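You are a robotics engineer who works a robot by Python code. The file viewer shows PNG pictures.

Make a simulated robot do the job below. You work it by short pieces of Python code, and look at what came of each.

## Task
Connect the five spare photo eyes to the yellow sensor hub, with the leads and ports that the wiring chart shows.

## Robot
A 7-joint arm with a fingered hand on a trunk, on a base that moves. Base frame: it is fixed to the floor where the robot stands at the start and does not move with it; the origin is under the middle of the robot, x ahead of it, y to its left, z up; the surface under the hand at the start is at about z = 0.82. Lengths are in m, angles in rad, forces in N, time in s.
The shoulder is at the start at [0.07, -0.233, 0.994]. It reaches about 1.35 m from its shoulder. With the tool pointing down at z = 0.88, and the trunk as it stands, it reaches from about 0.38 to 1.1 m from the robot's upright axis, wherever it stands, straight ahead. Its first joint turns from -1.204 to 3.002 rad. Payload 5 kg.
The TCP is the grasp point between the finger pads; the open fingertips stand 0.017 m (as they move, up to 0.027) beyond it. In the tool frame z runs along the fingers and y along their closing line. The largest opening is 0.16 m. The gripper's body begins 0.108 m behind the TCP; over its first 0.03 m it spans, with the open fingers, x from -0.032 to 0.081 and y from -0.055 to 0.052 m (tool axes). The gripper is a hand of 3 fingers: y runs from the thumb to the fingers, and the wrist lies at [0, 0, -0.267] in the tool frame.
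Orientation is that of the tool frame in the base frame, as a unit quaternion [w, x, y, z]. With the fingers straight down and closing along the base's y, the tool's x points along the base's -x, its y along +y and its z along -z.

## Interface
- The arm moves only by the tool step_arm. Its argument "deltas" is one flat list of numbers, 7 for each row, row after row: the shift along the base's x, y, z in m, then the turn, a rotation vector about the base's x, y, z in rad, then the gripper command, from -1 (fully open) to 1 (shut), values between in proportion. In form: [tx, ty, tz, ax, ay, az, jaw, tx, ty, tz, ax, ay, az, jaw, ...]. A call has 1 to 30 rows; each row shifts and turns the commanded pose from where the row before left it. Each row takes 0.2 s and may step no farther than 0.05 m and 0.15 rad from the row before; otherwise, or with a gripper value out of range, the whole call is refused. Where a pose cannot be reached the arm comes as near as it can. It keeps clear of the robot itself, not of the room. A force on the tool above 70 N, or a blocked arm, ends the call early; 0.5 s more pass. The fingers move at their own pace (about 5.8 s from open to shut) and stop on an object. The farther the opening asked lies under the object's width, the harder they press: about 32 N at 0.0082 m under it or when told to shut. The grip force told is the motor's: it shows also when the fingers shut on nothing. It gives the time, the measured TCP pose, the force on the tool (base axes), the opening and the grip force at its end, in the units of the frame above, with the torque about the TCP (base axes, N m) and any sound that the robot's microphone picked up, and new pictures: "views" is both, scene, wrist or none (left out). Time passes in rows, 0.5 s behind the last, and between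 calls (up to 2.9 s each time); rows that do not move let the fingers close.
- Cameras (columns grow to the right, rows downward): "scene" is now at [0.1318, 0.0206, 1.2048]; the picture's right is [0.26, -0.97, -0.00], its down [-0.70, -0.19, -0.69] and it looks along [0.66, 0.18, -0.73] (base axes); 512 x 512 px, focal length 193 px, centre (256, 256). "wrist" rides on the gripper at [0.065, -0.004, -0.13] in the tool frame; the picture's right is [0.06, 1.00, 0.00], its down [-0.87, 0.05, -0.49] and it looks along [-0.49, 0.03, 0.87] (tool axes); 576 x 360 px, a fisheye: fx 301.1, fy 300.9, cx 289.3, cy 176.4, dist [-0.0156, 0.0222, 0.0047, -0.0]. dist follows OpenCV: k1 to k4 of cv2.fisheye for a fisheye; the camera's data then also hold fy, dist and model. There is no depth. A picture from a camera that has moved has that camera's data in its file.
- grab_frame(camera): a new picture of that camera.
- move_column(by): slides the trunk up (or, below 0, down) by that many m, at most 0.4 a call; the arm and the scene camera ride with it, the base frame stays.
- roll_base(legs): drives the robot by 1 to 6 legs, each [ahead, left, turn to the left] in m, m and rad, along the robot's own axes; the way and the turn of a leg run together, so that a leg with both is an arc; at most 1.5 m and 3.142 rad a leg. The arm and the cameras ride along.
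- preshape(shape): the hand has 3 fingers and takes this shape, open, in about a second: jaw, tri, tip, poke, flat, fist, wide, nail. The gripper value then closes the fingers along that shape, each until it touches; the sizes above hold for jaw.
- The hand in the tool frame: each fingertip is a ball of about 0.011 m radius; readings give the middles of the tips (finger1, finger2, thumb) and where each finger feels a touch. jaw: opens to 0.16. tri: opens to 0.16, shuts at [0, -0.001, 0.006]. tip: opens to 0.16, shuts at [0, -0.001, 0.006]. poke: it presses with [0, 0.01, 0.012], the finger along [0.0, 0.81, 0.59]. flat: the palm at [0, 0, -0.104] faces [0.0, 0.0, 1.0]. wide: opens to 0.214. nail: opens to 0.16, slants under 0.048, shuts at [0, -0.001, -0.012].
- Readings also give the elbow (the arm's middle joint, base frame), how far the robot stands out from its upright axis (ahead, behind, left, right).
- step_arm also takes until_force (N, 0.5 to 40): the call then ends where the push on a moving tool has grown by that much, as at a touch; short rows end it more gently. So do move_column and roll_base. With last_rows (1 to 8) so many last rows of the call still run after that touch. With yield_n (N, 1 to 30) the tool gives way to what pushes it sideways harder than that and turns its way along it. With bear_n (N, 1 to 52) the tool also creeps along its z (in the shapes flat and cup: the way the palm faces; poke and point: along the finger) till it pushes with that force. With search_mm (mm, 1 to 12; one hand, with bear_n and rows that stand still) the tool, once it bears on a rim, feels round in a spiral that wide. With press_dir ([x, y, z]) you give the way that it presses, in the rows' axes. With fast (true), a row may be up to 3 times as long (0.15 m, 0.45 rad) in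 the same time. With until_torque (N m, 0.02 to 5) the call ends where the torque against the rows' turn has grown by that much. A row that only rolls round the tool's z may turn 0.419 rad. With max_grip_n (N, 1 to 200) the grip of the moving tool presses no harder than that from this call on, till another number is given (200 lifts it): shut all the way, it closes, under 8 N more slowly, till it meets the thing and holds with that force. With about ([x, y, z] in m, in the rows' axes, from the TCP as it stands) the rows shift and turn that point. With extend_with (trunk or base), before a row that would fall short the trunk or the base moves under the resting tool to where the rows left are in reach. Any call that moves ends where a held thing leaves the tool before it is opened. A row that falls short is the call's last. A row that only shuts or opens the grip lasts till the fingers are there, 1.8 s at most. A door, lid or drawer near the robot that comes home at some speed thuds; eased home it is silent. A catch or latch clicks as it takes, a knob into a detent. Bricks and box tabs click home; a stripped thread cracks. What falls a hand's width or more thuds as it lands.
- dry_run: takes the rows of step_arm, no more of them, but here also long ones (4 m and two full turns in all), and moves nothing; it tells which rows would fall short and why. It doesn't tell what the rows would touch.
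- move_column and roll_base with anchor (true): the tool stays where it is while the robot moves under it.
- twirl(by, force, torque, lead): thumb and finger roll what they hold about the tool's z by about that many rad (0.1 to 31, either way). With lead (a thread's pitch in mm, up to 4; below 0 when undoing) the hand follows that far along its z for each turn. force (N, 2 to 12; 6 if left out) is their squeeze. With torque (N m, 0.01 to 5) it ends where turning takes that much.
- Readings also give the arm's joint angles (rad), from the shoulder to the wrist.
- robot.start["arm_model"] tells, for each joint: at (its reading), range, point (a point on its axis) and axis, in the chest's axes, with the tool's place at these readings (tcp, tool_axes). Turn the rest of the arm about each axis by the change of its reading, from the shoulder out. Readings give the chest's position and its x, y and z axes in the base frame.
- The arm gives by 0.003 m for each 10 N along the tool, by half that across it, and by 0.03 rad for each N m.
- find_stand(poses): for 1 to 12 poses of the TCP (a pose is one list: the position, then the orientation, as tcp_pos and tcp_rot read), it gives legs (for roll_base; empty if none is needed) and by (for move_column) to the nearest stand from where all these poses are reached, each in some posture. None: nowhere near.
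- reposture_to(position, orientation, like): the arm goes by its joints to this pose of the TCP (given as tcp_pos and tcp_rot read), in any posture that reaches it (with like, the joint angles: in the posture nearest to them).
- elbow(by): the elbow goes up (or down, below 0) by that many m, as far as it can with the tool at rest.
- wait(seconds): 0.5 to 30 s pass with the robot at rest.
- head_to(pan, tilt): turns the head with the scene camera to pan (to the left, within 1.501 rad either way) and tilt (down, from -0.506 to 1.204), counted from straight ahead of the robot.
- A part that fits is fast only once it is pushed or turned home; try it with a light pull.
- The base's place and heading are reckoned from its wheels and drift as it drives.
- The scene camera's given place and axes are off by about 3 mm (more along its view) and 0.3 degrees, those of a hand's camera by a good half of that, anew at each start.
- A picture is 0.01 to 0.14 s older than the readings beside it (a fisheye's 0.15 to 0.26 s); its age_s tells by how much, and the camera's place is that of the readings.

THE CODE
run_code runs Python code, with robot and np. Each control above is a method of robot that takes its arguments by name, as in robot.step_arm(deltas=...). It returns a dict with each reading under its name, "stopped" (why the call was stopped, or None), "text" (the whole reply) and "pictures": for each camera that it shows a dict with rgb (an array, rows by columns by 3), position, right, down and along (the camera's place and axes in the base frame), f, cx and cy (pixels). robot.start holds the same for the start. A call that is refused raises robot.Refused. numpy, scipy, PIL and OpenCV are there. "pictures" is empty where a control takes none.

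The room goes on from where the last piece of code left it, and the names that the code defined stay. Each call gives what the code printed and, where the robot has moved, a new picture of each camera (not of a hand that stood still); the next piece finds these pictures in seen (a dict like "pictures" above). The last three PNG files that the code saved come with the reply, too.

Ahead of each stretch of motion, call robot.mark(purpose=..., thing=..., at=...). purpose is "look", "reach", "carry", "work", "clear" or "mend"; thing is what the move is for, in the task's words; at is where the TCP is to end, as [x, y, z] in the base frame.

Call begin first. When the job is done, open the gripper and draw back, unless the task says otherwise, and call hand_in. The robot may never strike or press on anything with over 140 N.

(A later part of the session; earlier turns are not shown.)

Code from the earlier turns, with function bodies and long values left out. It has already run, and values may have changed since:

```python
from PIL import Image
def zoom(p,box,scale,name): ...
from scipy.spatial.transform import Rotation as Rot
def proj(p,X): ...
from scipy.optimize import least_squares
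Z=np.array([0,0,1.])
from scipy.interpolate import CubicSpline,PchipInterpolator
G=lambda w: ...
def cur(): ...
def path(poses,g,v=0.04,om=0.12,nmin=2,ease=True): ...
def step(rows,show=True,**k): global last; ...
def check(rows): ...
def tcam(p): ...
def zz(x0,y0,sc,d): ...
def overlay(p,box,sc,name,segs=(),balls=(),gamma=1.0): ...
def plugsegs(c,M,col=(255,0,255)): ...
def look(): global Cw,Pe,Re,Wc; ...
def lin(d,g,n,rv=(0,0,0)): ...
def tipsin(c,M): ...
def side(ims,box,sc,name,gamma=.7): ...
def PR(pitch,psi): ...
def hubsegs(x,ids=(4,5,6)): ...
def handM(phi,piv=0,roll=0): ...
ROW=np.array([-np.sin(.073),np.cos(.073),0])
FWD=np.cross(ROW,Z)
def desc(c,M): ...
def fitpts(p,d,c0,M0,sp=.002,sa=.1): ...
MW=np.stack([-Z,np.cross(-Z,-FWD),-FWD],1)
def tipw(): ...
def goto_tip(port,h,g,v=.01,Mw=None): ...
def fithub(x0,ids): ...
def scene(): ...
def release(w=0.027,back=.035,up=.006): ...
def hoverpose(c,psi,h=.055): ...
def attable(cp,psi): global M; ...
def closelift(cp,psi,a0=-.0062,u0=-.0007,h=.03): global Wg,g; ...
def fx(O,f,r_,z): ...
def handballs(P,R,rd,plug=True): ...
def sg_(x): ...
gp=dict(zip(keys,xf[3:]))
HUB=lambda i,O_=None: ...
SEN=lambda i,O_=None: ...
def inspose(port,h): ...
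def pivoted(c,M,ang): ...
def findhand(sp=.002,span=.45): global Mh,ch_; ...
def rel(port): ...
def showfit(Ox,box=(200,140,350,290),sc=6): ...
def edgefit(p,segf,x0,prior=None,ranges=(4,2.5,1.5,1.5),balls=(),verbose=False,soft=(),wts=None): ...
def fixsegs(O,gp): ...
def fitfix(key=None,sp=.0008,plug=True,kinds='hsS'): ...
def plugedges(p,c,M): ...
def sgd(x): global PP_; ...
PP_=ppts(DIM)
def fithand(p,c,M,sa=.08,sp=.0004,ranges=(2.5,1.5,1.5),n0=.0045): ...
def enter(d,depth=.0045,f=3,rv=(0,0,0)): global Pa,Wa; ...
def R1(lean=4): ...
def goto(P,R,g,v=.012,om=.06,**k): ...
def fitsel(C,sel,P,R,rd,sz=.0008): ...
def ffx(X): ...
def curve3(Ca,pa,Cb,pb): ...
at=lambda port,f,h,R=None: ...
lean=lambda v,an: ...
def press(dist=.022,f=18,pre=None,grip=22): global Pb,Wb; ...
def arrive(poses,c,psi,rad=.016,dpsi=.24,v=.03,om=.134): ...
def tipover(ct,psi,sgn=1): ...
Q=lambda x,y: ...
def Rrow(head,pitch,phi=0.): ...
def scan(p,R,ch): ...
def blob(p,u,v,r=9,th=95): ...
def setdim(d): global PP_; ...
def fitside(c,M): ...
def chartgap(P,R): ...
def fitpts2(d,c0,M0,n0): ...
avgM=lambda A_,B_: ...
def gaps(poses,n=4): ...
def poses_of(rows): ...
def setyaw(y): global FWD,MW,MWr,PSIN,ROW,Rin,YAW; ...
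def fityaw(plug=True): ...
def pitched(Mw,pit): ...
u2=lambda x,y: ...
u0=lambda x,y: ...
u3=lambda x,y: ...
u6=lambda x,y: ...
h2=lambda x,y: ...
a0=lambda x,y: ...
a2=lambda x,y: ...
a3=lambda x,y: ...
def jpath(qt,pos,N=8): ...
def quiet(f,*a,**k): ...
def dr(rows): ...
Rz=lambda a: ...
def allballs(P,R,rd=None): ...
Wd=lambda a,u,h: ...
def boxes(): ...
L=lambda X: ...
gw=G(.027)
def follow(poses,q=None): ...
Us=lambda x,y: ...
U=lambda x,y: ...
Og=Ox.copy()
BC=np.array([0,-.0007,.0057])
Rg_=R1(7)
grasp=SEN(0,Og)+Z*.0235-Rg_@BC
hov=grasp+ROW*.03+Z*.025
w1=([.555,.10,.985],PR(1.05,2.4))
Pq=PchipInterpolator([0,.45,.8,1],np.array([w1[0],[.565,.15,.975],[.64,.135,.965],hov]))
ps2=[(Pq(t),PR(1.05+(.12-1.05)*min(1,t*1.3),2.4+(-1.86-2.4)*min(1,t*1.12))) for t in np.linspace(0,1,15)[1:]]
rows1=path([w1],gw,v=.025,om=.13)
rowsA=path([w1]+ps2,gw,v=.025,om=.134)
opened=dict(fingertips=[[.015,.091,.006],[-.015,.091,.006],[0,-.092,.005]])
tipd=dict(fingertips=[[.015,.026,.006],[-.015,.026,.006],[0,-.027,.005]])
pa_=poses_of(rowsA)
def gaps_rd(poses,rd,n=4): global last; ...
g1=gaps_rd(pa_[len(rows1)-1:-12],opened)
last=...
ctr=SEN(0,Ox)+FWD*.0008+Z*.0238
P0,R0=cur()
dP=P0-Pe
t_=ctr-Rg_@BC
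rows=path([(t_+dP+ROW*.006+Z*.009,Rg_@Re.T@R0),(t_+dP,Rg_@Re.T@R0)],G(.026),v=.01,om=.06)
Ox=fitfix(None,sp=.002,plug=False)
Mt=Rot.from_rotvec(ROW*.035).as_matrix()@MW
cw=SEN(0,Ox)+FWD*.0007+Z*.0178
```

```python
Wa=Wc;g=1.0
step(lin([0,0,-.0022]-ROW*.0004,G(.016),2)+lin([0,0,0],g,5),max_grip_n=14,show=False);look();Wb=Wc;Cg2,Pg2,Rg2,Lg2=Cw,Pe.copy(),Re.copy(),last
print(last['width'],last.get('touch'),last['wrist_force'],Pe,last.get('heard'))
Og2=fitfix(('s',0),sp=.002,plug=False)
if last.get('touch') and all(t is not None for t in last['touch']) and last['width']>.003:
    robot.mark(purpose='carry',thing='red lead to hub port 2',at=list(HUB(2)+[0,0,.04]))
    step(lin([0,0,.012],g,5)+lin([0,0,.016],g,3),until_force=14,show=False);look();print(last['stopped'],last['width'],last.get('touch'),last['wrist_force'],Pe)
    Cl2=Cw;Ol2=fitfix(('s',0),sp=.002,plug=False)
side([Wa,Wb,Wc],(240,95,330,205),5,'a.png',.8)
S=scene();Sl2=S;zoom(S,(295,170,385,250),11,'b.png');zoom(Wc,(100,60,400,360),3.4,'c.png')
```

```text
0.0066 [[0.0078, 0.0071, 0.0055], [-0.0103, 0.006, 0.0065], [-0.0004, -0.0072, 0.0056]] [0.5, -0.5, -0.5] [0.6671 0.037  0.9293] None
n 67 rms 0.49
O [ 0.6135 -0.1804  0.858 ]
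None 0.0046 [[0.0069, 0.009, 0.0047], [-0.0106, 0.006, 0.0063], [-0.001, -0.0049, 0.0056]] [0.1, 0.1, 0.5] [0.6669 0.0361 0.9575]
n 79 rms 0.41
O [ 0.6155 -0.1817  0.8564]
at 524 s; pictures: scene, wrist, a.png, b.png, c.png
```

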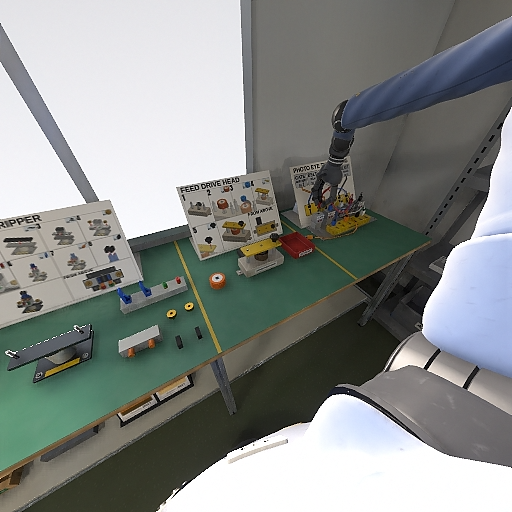

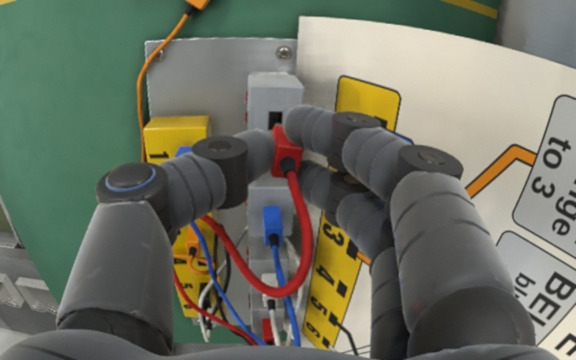

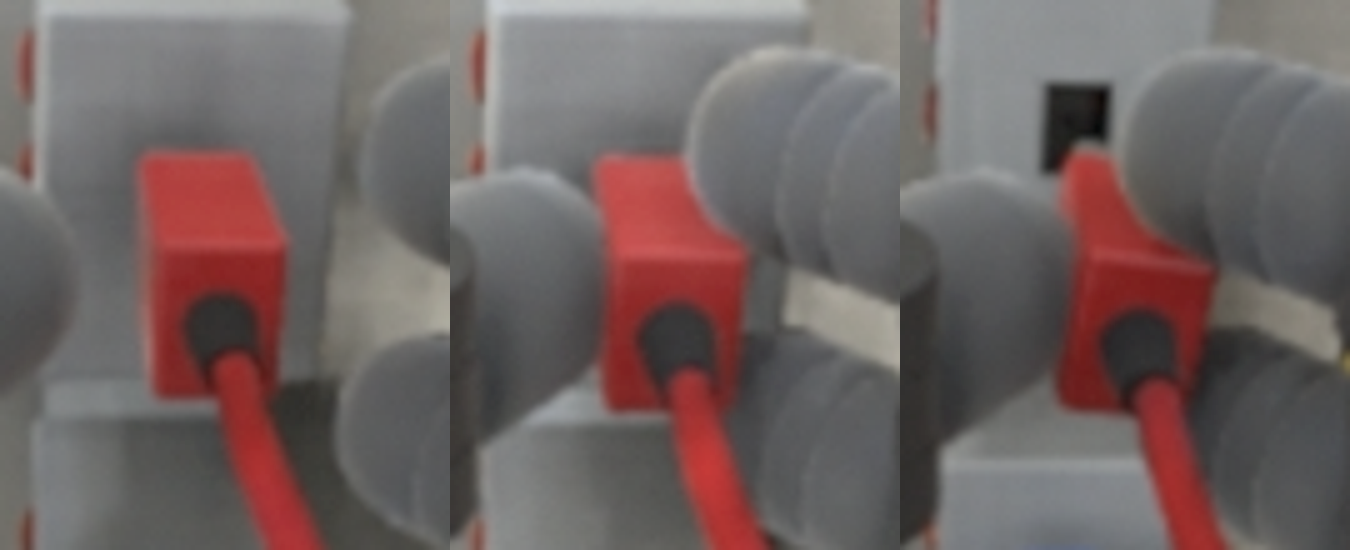

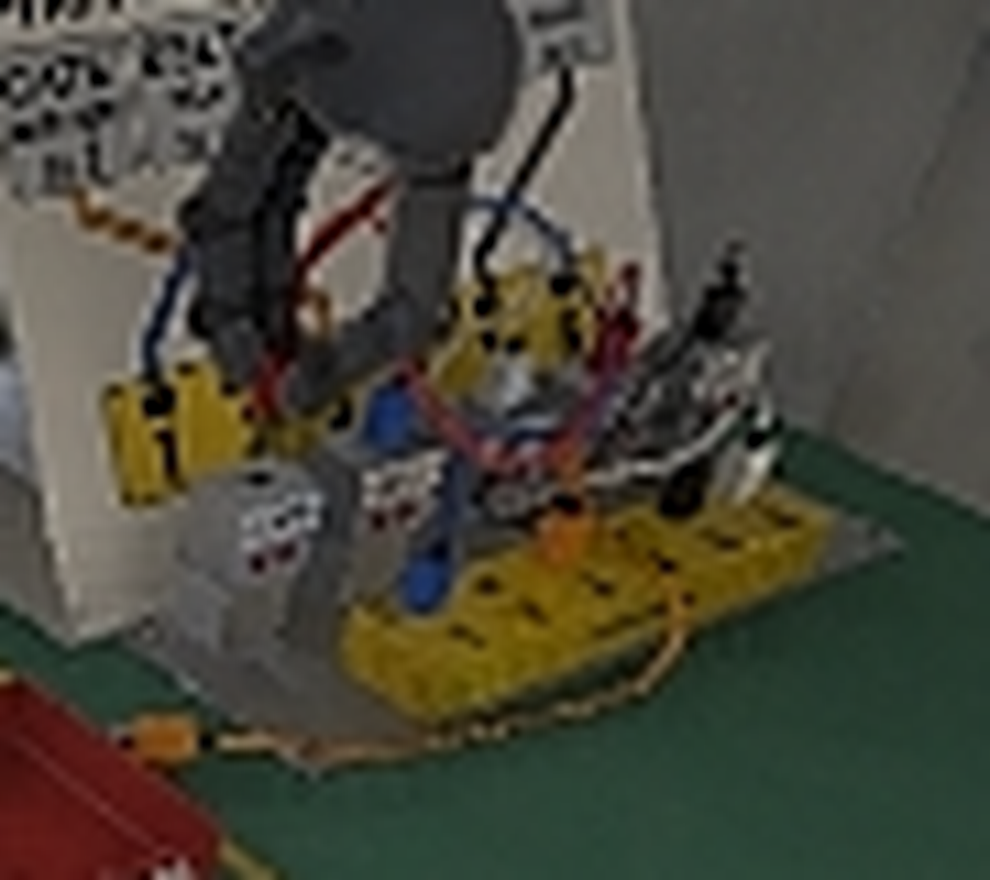

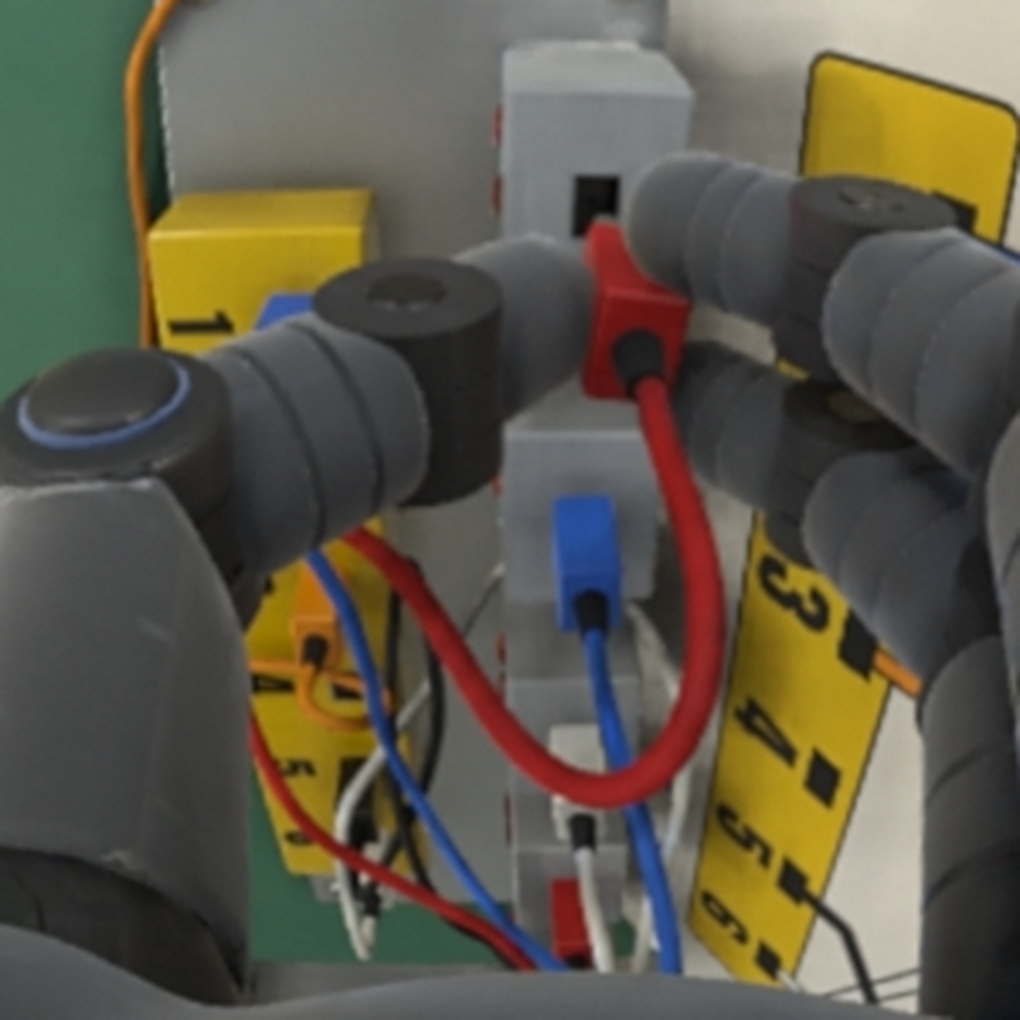

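```python
ims=[robot.grab_frame(camera='wrist')['pictures']['wrist'] for _ in range(4)]
Wavg=dict(Wc,rgb=np.mean([p['rgb'] for p in ims],0).astype(np.uint8))
side([Wb,Wavg],(260,115,315,187),13,'a.png',.75)
last=robot.wait(seconds=.5);print(last['fingertips'],last['touch'],last['width'])
print(Lg2['fingertips'])
```

```text
[[0.0152, 0.0094, 0.0046], [-0.0146, 0.0129, 0.0067], [-0.0004, -0.0153, 0.0044]] [[0.0076, 0.0083, 0.0052], [-0.011, 0.0056, 0.0063], [-0.001, -0.0052, 0.0059]] 0.0046
[[0.015, 0.0116, 0.0059], [-0.0146, 0.0129, 0.0067], [-0.0001, -0.0155, 0.0052]]
at 525 s; pictures: scene, wrist, a.png
```

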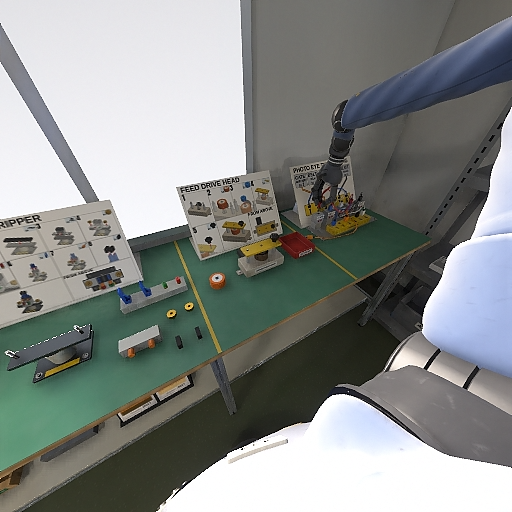

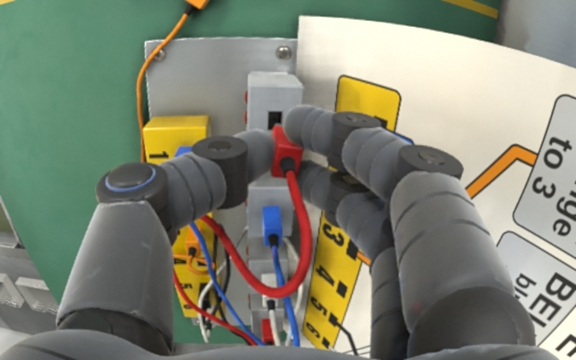

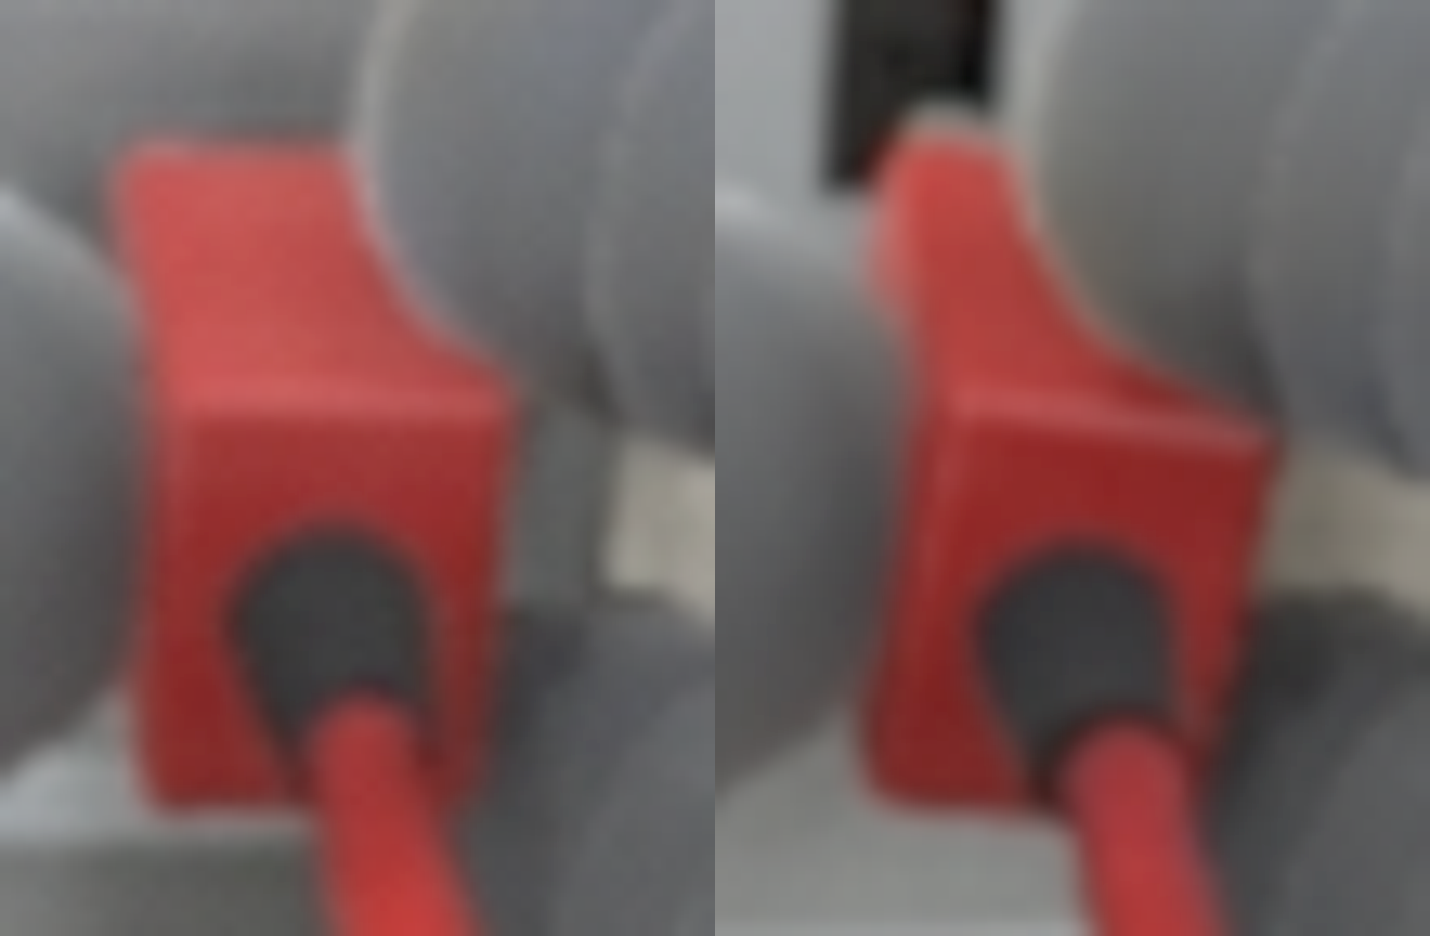

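```python
T_=tcam(Wc)
def fitR1(d,c0,M0,pin,sp,sa=.2):
    def f(x):
        M=M0@Rot.from_rotvec(x[3:]).as_matrix()
        return np.r_[np.ravel([proj(T_,x[:3]+M@PP_[k])[0]-uv for k,uv in d.items()])/.4,x[3:]/sa,(x[:3]+M@pin-c0-M0@pin)/sp]
    o=least_squares(f,np.r_[c0,0,0,0],x_scale='jac');print('res',(o.fun[:-6]*.4).round(1),'pin',(o.fun[-3:]*sp));return o.x[:3],M0@Rot.from_rotvec(o.x[3:]).as_matrix()
def descR1(c,M,R):
    Mw=R@M;print('c',c,'tip',c+M[:,0]*.0249,'tilt fwd,row',np.degrees([Mw[:,0]@FWD,Mw[:,0]@ROW]).round(1),'twist',np.degrees(np.arctan2(-Mw[:,1]@FWD,Mw[:,1]@ROW)).round(1))
cw=SEN(0,Og2)+Z*.018;c0,M0=Rg2.T@(cw-Pg2),Rg2.T@MW
c1,M1=fitR1(zz(260,115,13,dict(Frt=(108,142),Brt=(172,398),Brb=(522,402),Blt=(150,815),Blb=(478,815))),c0,M0,np.array([.021,0,0]),np.array([.0006,.0006,.0008]),.05);descR1(c1,M1,Rg2)
pin=M1.T@(np.array([-.0007,-.006,.0056])-c1);print('thumb on plug',pin)
c2,M2=fitR1(zz(260,115,13,dict(Frt=(173,128),Brt=(235,397),Brb=(569,440),Blt=(160,802),Blb=(480,840))),c1,M1,pin,.0005);descR1(c2,M2,Rg2)
ch_,Mh=c2,M2
overlay(tcam(Wb),(260,115,315,187),9,'a.png',plugsegs(c1,M1),gamma=.75);overlay(tcam(Wavg),(260,115,315,187),9,'b.png',plugsegs(c2,M2),gamma=.75)
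Image.fromarray(np.hstack([np.array(Image.open(n)) for n in('a.png','b.png')])).save('a.png')
pa=[(100+x/3.4-.5,60+y/3.4-.5) for x,y in[(318,560),(355,630),(385,740),(440,840),(520,940)]]
pb=[(295+x/11-.5,170+y/11-.5) for x,y in[(438,550),(448,490),(462,455),(500,440),(550,438),(590,415),(620,370),(600,300),(560,235),(510,203)]]
print('blue',curve3(Cl2,pa,Sl2,pb))
pa=[(100+x/3.4-.5,60+y/3.4-.5) for x,y in[(600,790),(480,690),(410,590),(355,535),(255,730),(310,830),(450,915)]]
pb=[(295+x/11-.5,170+y/11-.5) for x,y in[(290,340),(300,260),(360,220),(390,300),(412,385),(450,435),(500,462),(560,455),(595,400),(610,330)]]
print('red',curve3(Cl2,pa,Sl2,pb))
```

```text
res [-0.1 -0.3  0.3 -0.2 -0.2 -0.4  0.1  0.7 -0.3  0.2] pin [-0.      0.0007  0.0007]
c [-0.0003 -0.0017  0.0107] tip [ 0.0005 -0.0057  0.0353] tilt fwd,row [-2.3  1.9] twist -0.8
thumb on plug [-0.0044 -0.0004  0.0051]
res [ 0.  -0.3 -0.  -0.1  0.2 -0.6 -0.3  1.  -0.4  0.1] pin [0.0001 0.0013 0.0005]
c [-0.0006 -0.0003  0.0111] tip [ 0.0008 -0.0037  0.0358] tilt fwd,row [-0.9  3.4] twist -6.8
blue [[0.0116 0.1463 0.066  0.    ]
 [0.0166 0.1242 0.0629 0.    ]
 [0.018  0.0789 0.0551 0.0001]
 [0.0291 0.0392 0.0578 0.0001]
 [0.0497 0.0207 0.0805 0.0001]]
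red [[ 0.0818 -0.0242 -0.0091  0.    ]
 [ 0.047   0.1993  0.1545  0.    ]
 [ 0.0427  0.225   0.1687  0.    ]
 [ 0.0268  0.1806  0.103   0.    ]
 [-0.0075  0.1052  0.0758  0.0001]
 [ 0.0032  0.0846  0.088   0.0002]
 [ 0.0322  0.044   0.0861  0.0001]]
at 525 s; pictures: b.png, a.png
```

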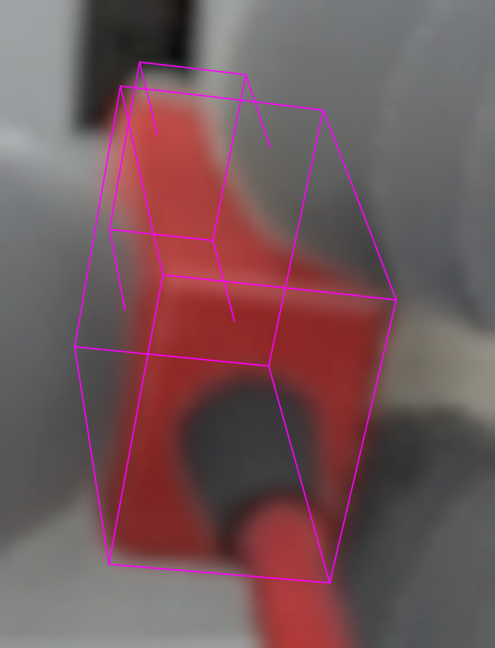

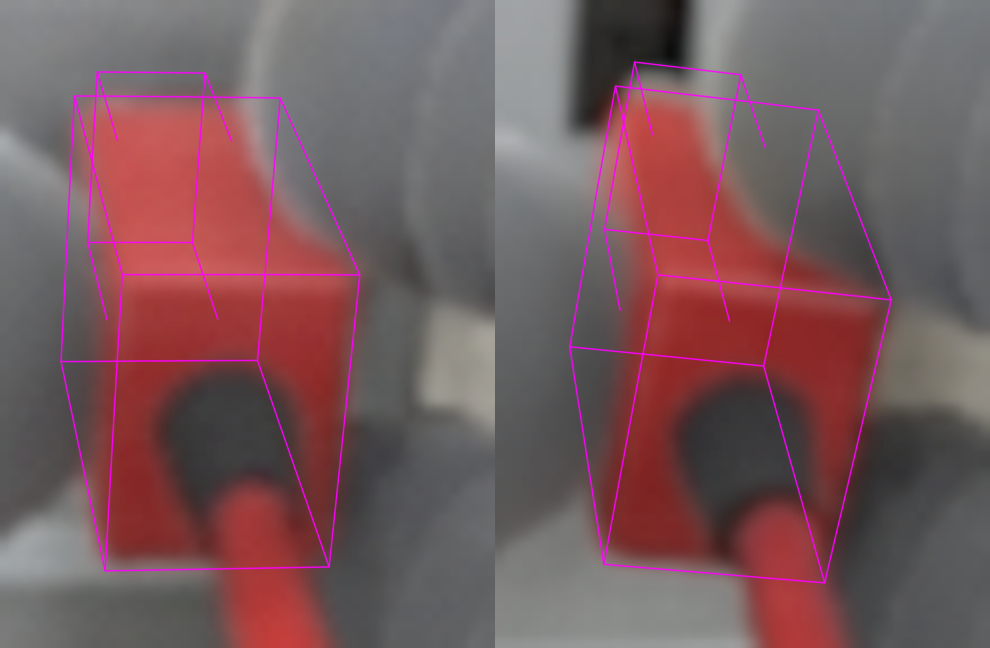

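```python
O=np.array([.6145,-.1808,.8585])
Rf=Rot.from_rotvec(-ROW*np.radians(1.5)).as_matrix()@MW@Mh.T;tipT=ch_+Mh[:,0]*.0249;print(Rf[:,2]@FWD,Rf[:,2]@ROW)
at=lambda port,f,h,R=None:port+FWD*f+Z*h-(Rf if R is None else R)@tipT
P0,R0=cur();dP=P0-Pe
ps=[(at(HUB(2),-.03,.062)+ROW*.078+dP,Rf),(at(HUB(2),-.065,.04)+ROW*.025+dP,Rf),(at(HUB(2),-.045,.014)+dP,Rf)]
rows=path(ps,g,v=.014,om=.06);print(len(rows));gaps(poses_of(rows),5);gaps([(at(HUB(2),0,-.012),Rf)],7)
if check(rows+lin(FWD*.045-Z*.03,g,2)):
    step(rows);look();Ox=fitfix(None,sp=.002,plug=False);d=rel(HUB(2,Ox));Cm2=Cw
    overlay(Cw,(170,60,430,320),4,'a.png',[(e[0],e[1],(255,0,0)) for k,e in fixsegs(Ox,gp)]+plugsegs(Pe+Re@ch_,Re@Mh),gamma=.8)
    zoom(scene(),(295,170,385,260),11,'b.png')
```

```text
0.1699613923696555 -0.03849339483540258
18
[('booth1', (0.0276, 17, 3)), ('booth3', (0.0282, 17, 16)), ('plugh3', (0.0283, 17, 15)), ('plugh1', (0.0303, 17, 1)), ('hub', (0.0352, 17, 0))]
[('plugh1', (0.0043, 0, 1)), ('hub', (0.006, 0, 30)), ('boots1', (0.0074, 0, 25)), ('plugs1', (0.0086, 0, 24)), ('sen1', (0.0096, 0, 21)), ('booth1', (0.0096, 0, 2)), ('plugh3', (0.0109, 0, 15))]
t: 528.9
tcp_pos: [0.5558, -0.0578, 0.9079]
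tcp_rot: [0.075, 0.632, 0.77, 0.043]
wrist_force: [0.6, 0.2, 0.6]
moment: [0.03, 0.0, -0.04]
width: 0.0049
finger_force: 9.4
fingertips: [[0.0152, 0.0096, 0.0052], [-0.0148, 0.0126, 0.0059], [-0.0004, -0.0153, 0.0044]]
touch: [[0.0073, 0.009, 0.0051], [-0.0115, 0.0064, 0.0063], [-0.0014, -0.0056, 0.0057]]
joint angles: [-0.305, 2.131, -0.086, 1.646, -0.92, 0.412, 1.726]
elbow: [0.0825, 0.0142, 1.4119]
joints allow a turn about the tool's z of: [1.396, -5.061]
chest position: [-0.1157, 0.717, 1.1426]
n 69 rms 0.43
O [ 0.613  -0.1811  0.8589]
tip-port fwd,row,up [-0.0456  0.0004  0.0124] tilt fwd,row [ 1.3 -0.1]
at 529 s; pictures: scene, wrist, a.png, b.png
```

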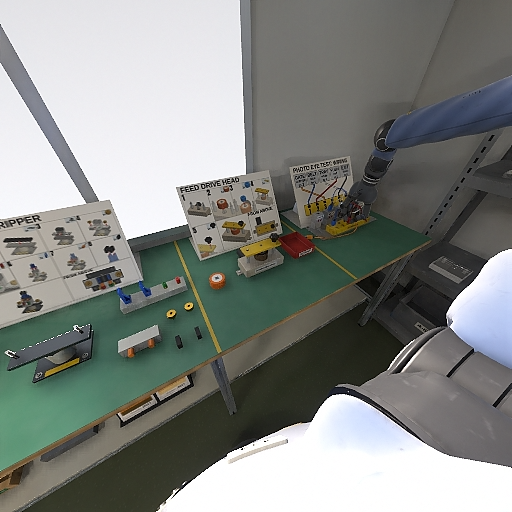

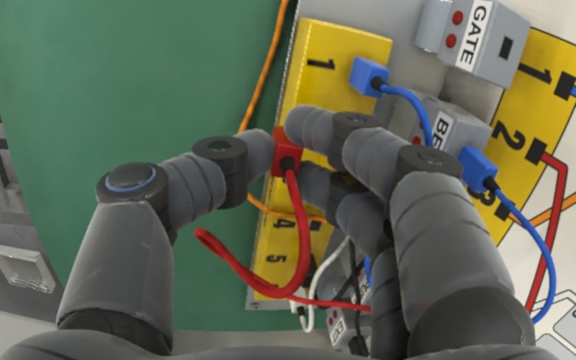

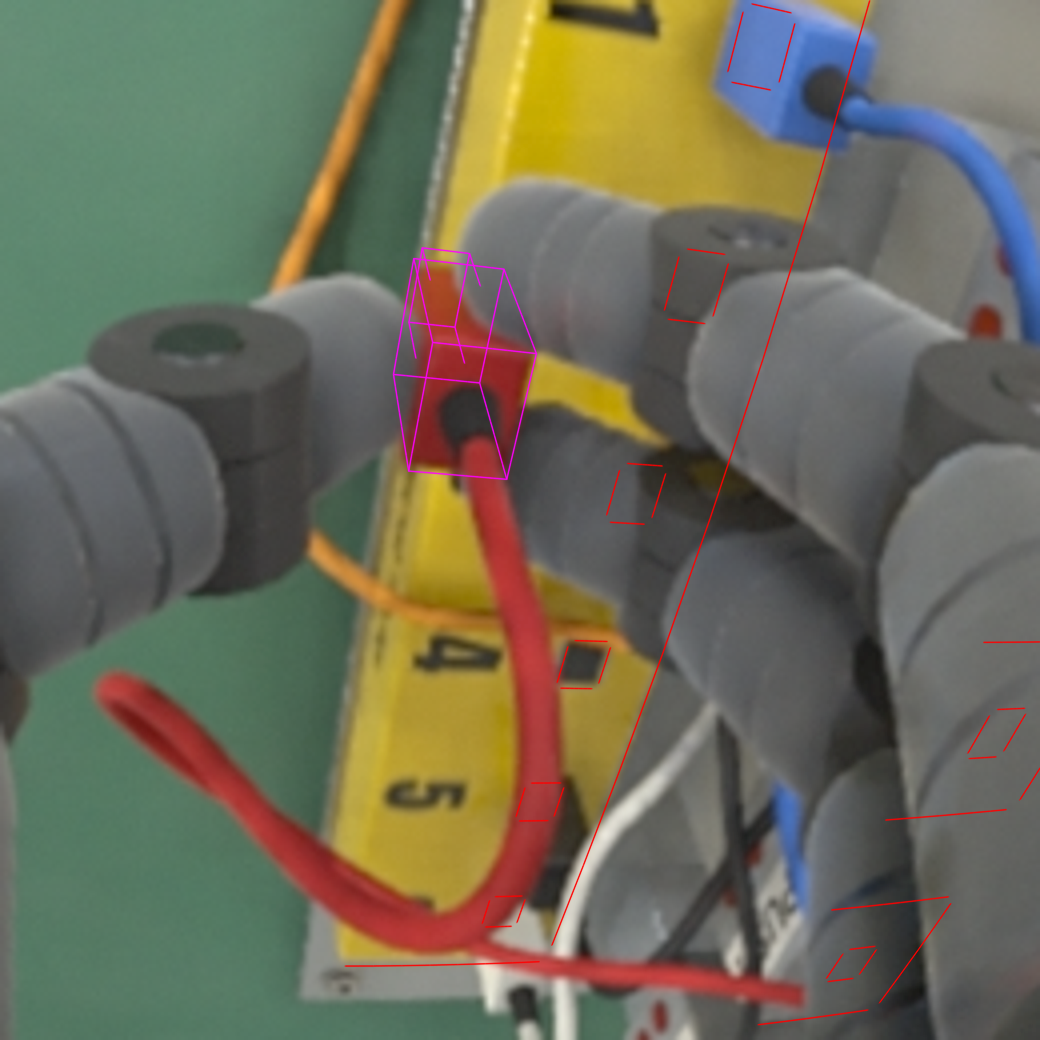

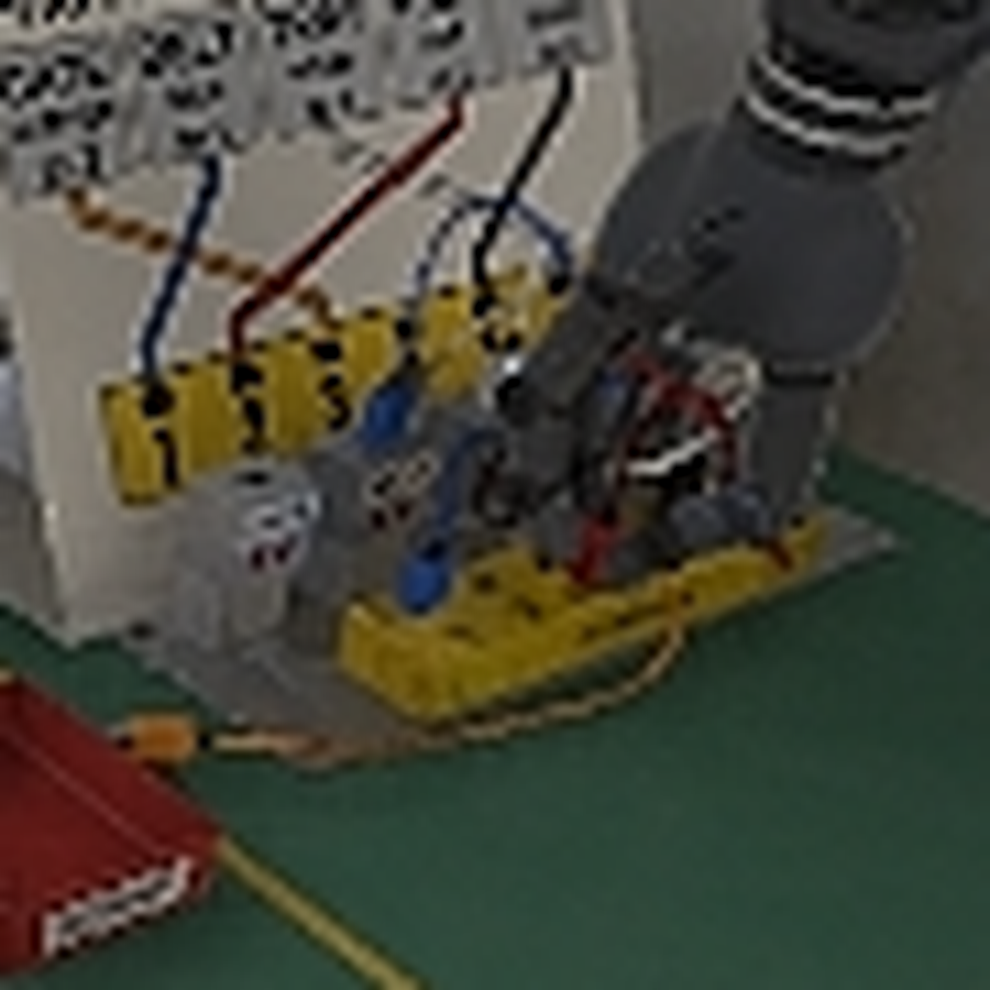

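```python
Om=Ox.copy()
goto(at(HUB(2,(Ox+O)/2),0,.011),Rf,g,v=.007,until_force=6)
Ox=fitfix(('h',2),sp=.002,plug=False);d=rel(HUB(2,Ox));print(last.get('touch'),last['width'])
overlay(Cw,(225,55,345,195),7,'a.png',[(e[0],e[1],(255,0,0)) for k,e in fixsegs(Ox,gp)]+plugsegs(Pe+Re@ch_,Re@Mh),gamma=.8)
side([Wavg,Wc],(255,100,315,187),11,'b.png',.75)
```

```text
None [-0.5, 0.6, 0.3] [ 0.6028 -0.0543  0.9062]
n 90 rms 0.45
O [ 0.6156 -0.1804  0.8575]
tip-port fwd,row,up [-0.0005 -0.0003  0.0128] tilt fwd,row [1.4 0.1]
[[0.0071, 0.0084, 0.0046], [-0.0105, 0.0063, 0.0056], [-0.001, -0.0056, 0.0065]] 0.0047
at 531 s; pictures: scene, wrist, a.png, b.png
```

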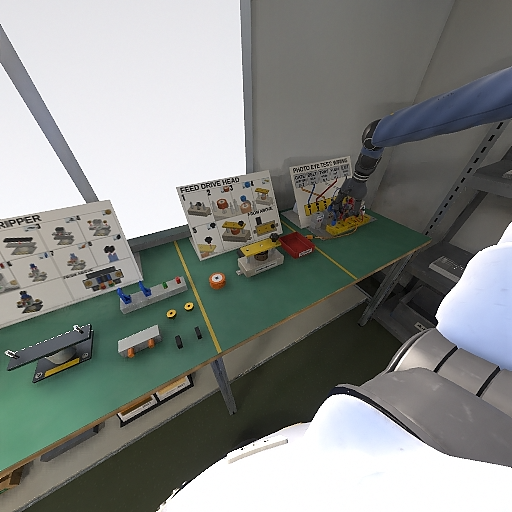

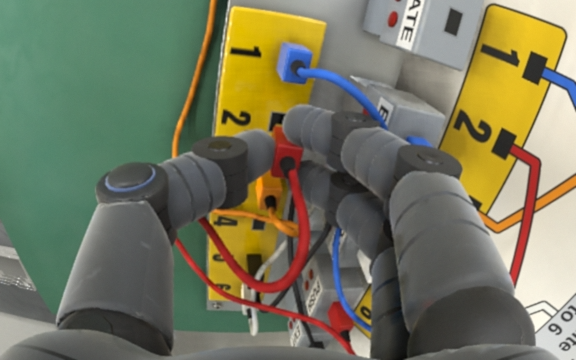

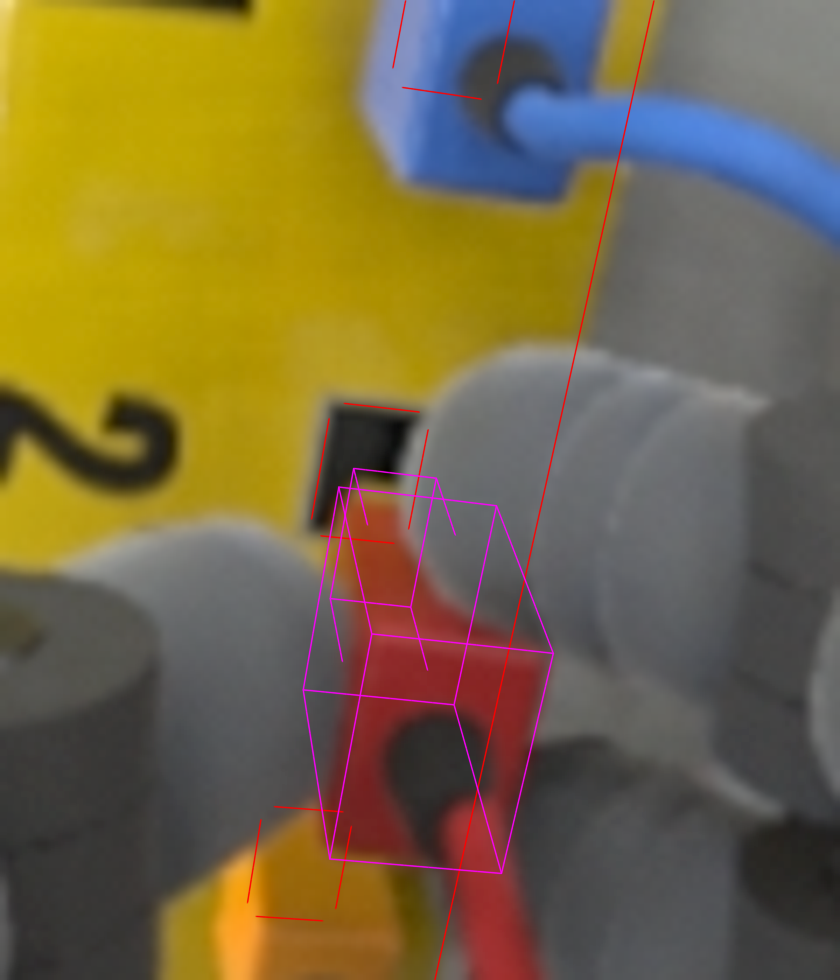

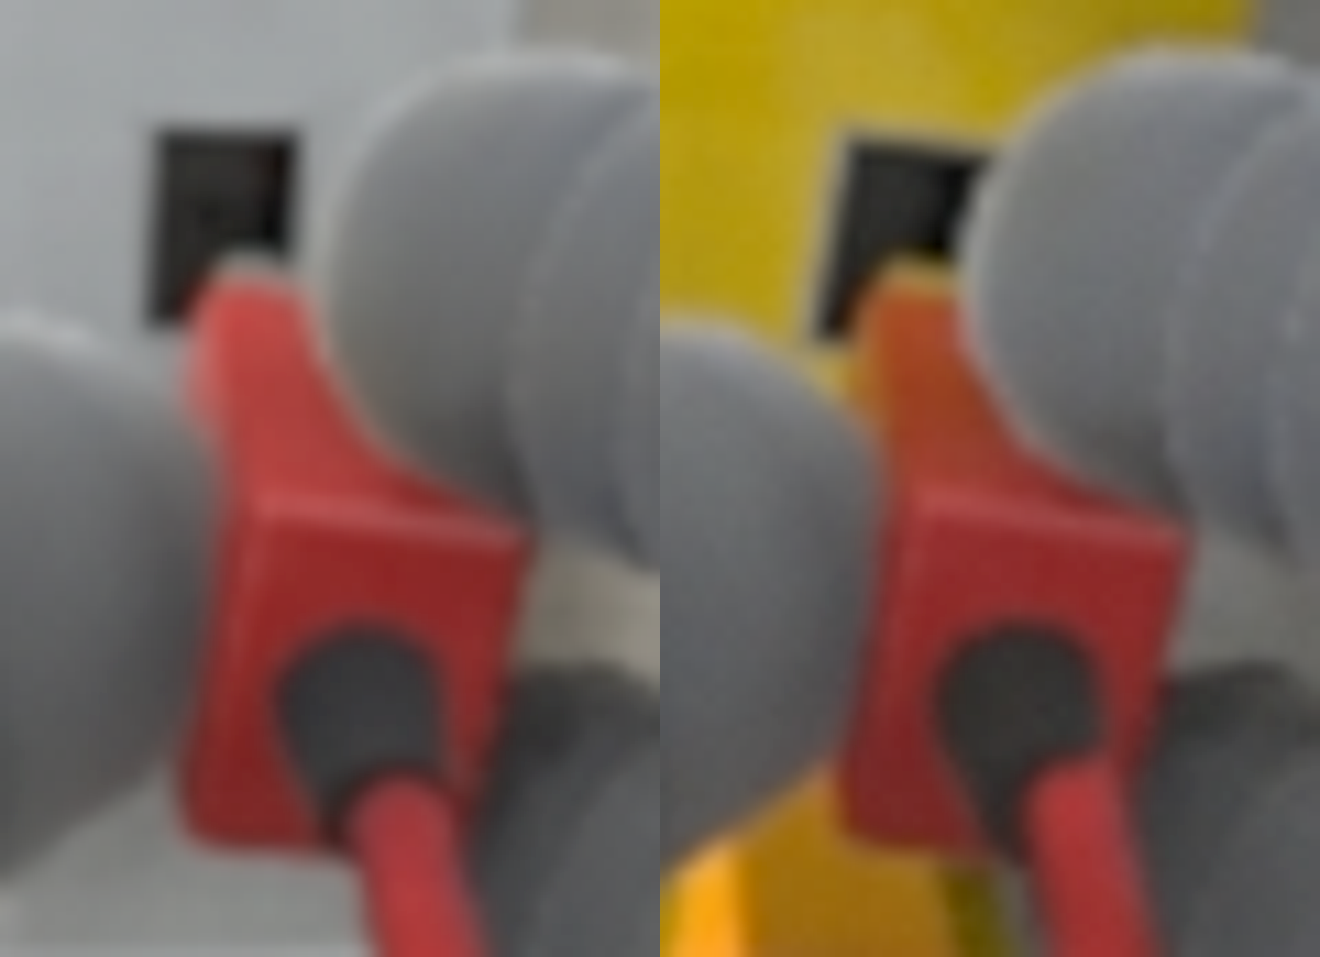

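```python
import inspect
robot.mark(purpose='work',thing='red lead plug into hub port 2',at=[0.6028,-0.0543,0.883])
d=np.array([0,-.0003,.012])
enter(d,depth=.005,f=3.5)
```

```text
None [-1.1, 0.2, -0.7] 0.0047 moved [ 0.0003  0.0005 -0.0163] [ 0.6031 -0.0538  0.8898]
at 536 s; pictures: scene, wrist, b.png
```

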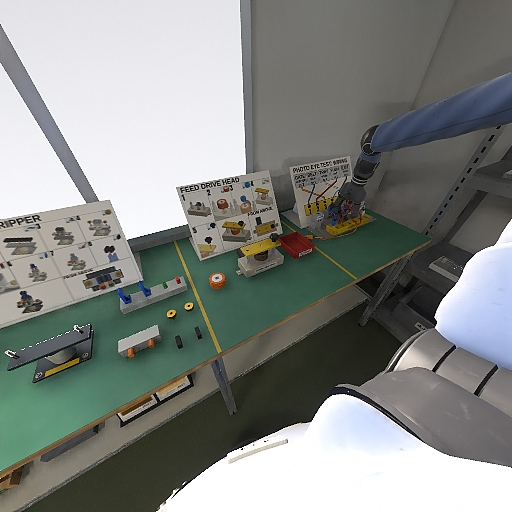

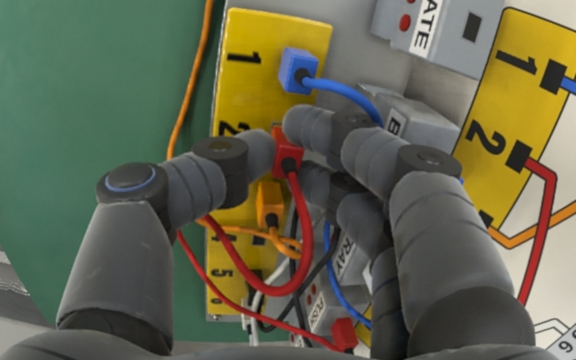

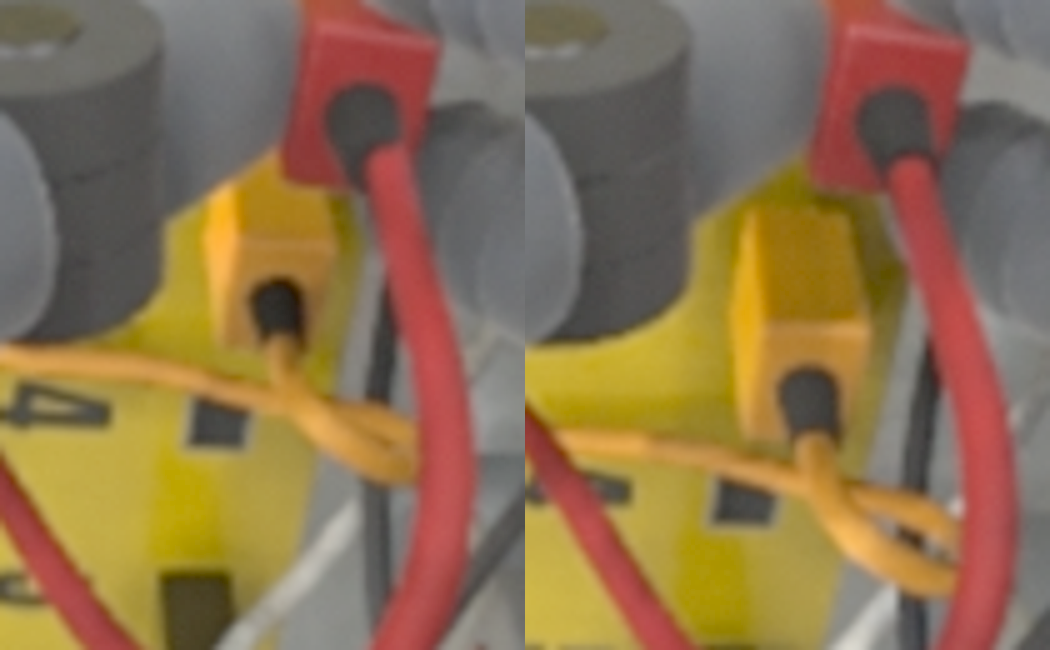

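```python
side([Wa,Wc],(250,100,320,190),7,'b.png',.6)
```

```text
at 536 s; pictures: b.png
```

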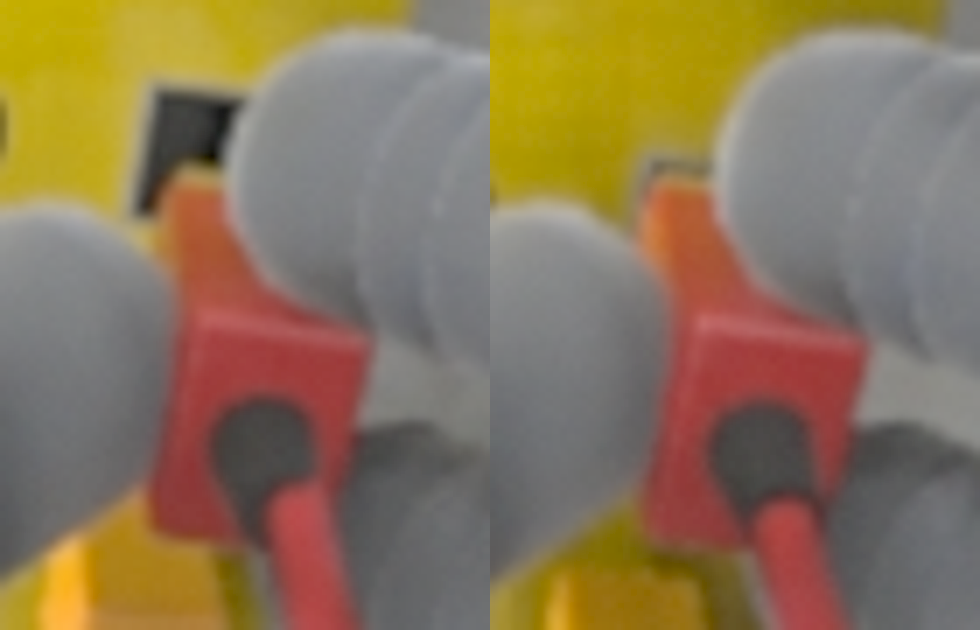

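```python
ok=press(dist=.019,f=20,grip=25);print(ok)
side([Wb,Wc],(250,100,320,190),7,'b.png',.6)
```

```text
heard snap None [-5.0, -3.0, 15.5] 0.0052 25.1 moved [-0.0006 -0.0001 -0.0126] [ 0.6026 -0.054   0.8772] [[0.0065, 0.002, 0.0029], [-0.0123, 0.0086, 0.0051], [-0.0005, -0.0044, 0.0047]]
pull: stopped in row 7: the force on the tool changed by as much as was asked; the commanded pose now lies on the row's line, as far along as the tool got None [ 0.0006 -0.0004  0.0002] [-3.0, -1.5, 0.9]
True
at 541 s; pictures: scene, wrist, b.png
```

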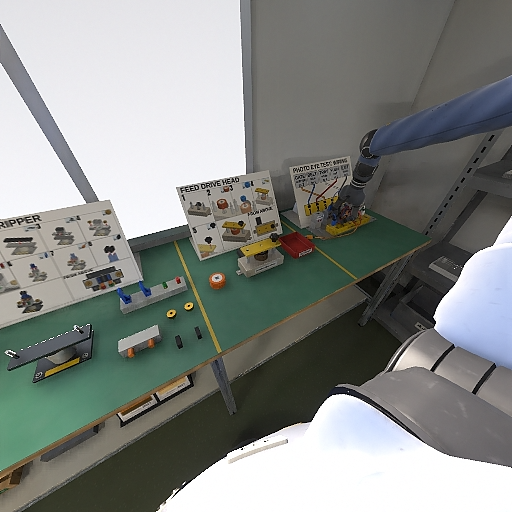

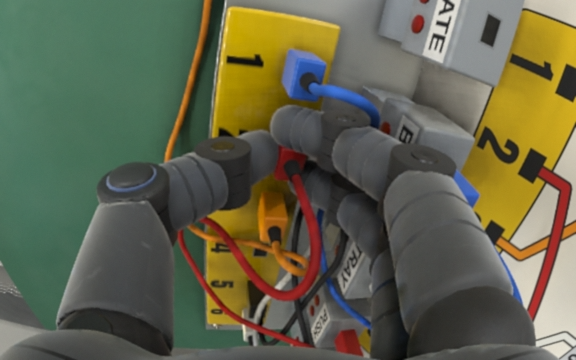

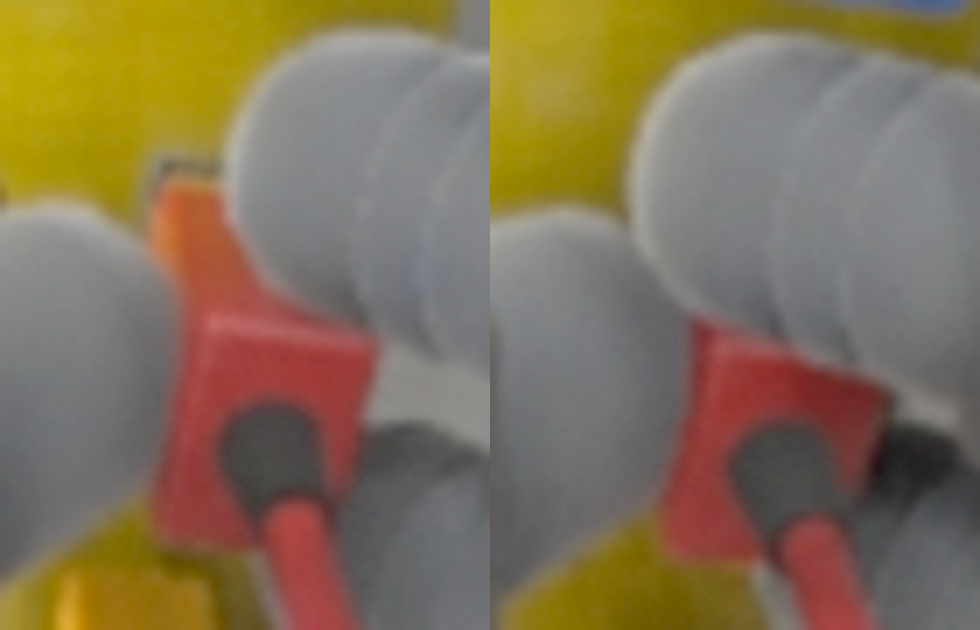

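```python
P_=Pe.copy()
step(lin([0,0,.0035],g,5),until_force=4,show=False);look()
print(last['stopped'],last.get('heard'),Pe-P_,last['wrist_force'],last.get('touch'))
print(last['text'])
side([Wb,Wc],(250,100,320,190),7,'b.png',.6)
```

```text
stopped in row 5: the force on the tool changed by as much as was asked; the commanded pose now lies on the row's line, as far along as the tool got None [-0.0001  0.      0.0001] [-2.2, -0.9, 0.4] [[0.0066, 0.0024, 0.0032], [-0.0127, 0.0076, 0.005], [-0.0003, -0.0041, 0.0054]]
t: 542.4
tcp_pos: [0.6027, -0.0539, 0.8779]
tcp_rot: [0.075, 0.631, 0.771, 0.046]
wrist_force: [-2.2, -0.9, 0.4]
moment: [-0.04, 0.02, 0.04]
width: 0.0045
finger_force: 24.9
shape: tip
fingertips: [[0.0147, 0.0043, 0.0033], [-0.0148, 0.0143, 0.0065], [-0.0006, -0.0129, 0.0042]]
touch: [[0.0066, 0.0024, 0.0032], [-0.0127, 0.0076, 0.005], [-0.0003, -0.0041, 0.0054]]
joint angles: [-0.48, 2.147, 0.023, 1.56, -0.867, 0.422, 1.742]
elbow: [0.1342, 0.0224, 1.395]
joints allow a turn about the tool's z of: [1.396, -5.061]
trunk travel left (down, up): [-0.533, 0.407]
robot x, y, heading: [-0.1194, 0.7253, 0.012]
stands out: [0.774, 0.28, 0.28, 0.84]
chest position: [-0.1152, 0.7152, 1.1422]
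chest axes: [[0.9999, 0.0118, -0.003], [-0.0118, 0.9999, 0.0064], [0.0031, -0.0064, 1.0]]
head pan, tilt: [-0.452, 0.7]
stopped in row 5: the force on the tool changed by as much as was asked; the commanded pose now lies on the row's line, as far along as the tool got
at 542 s; pictures: scene, wrist, b.png
```

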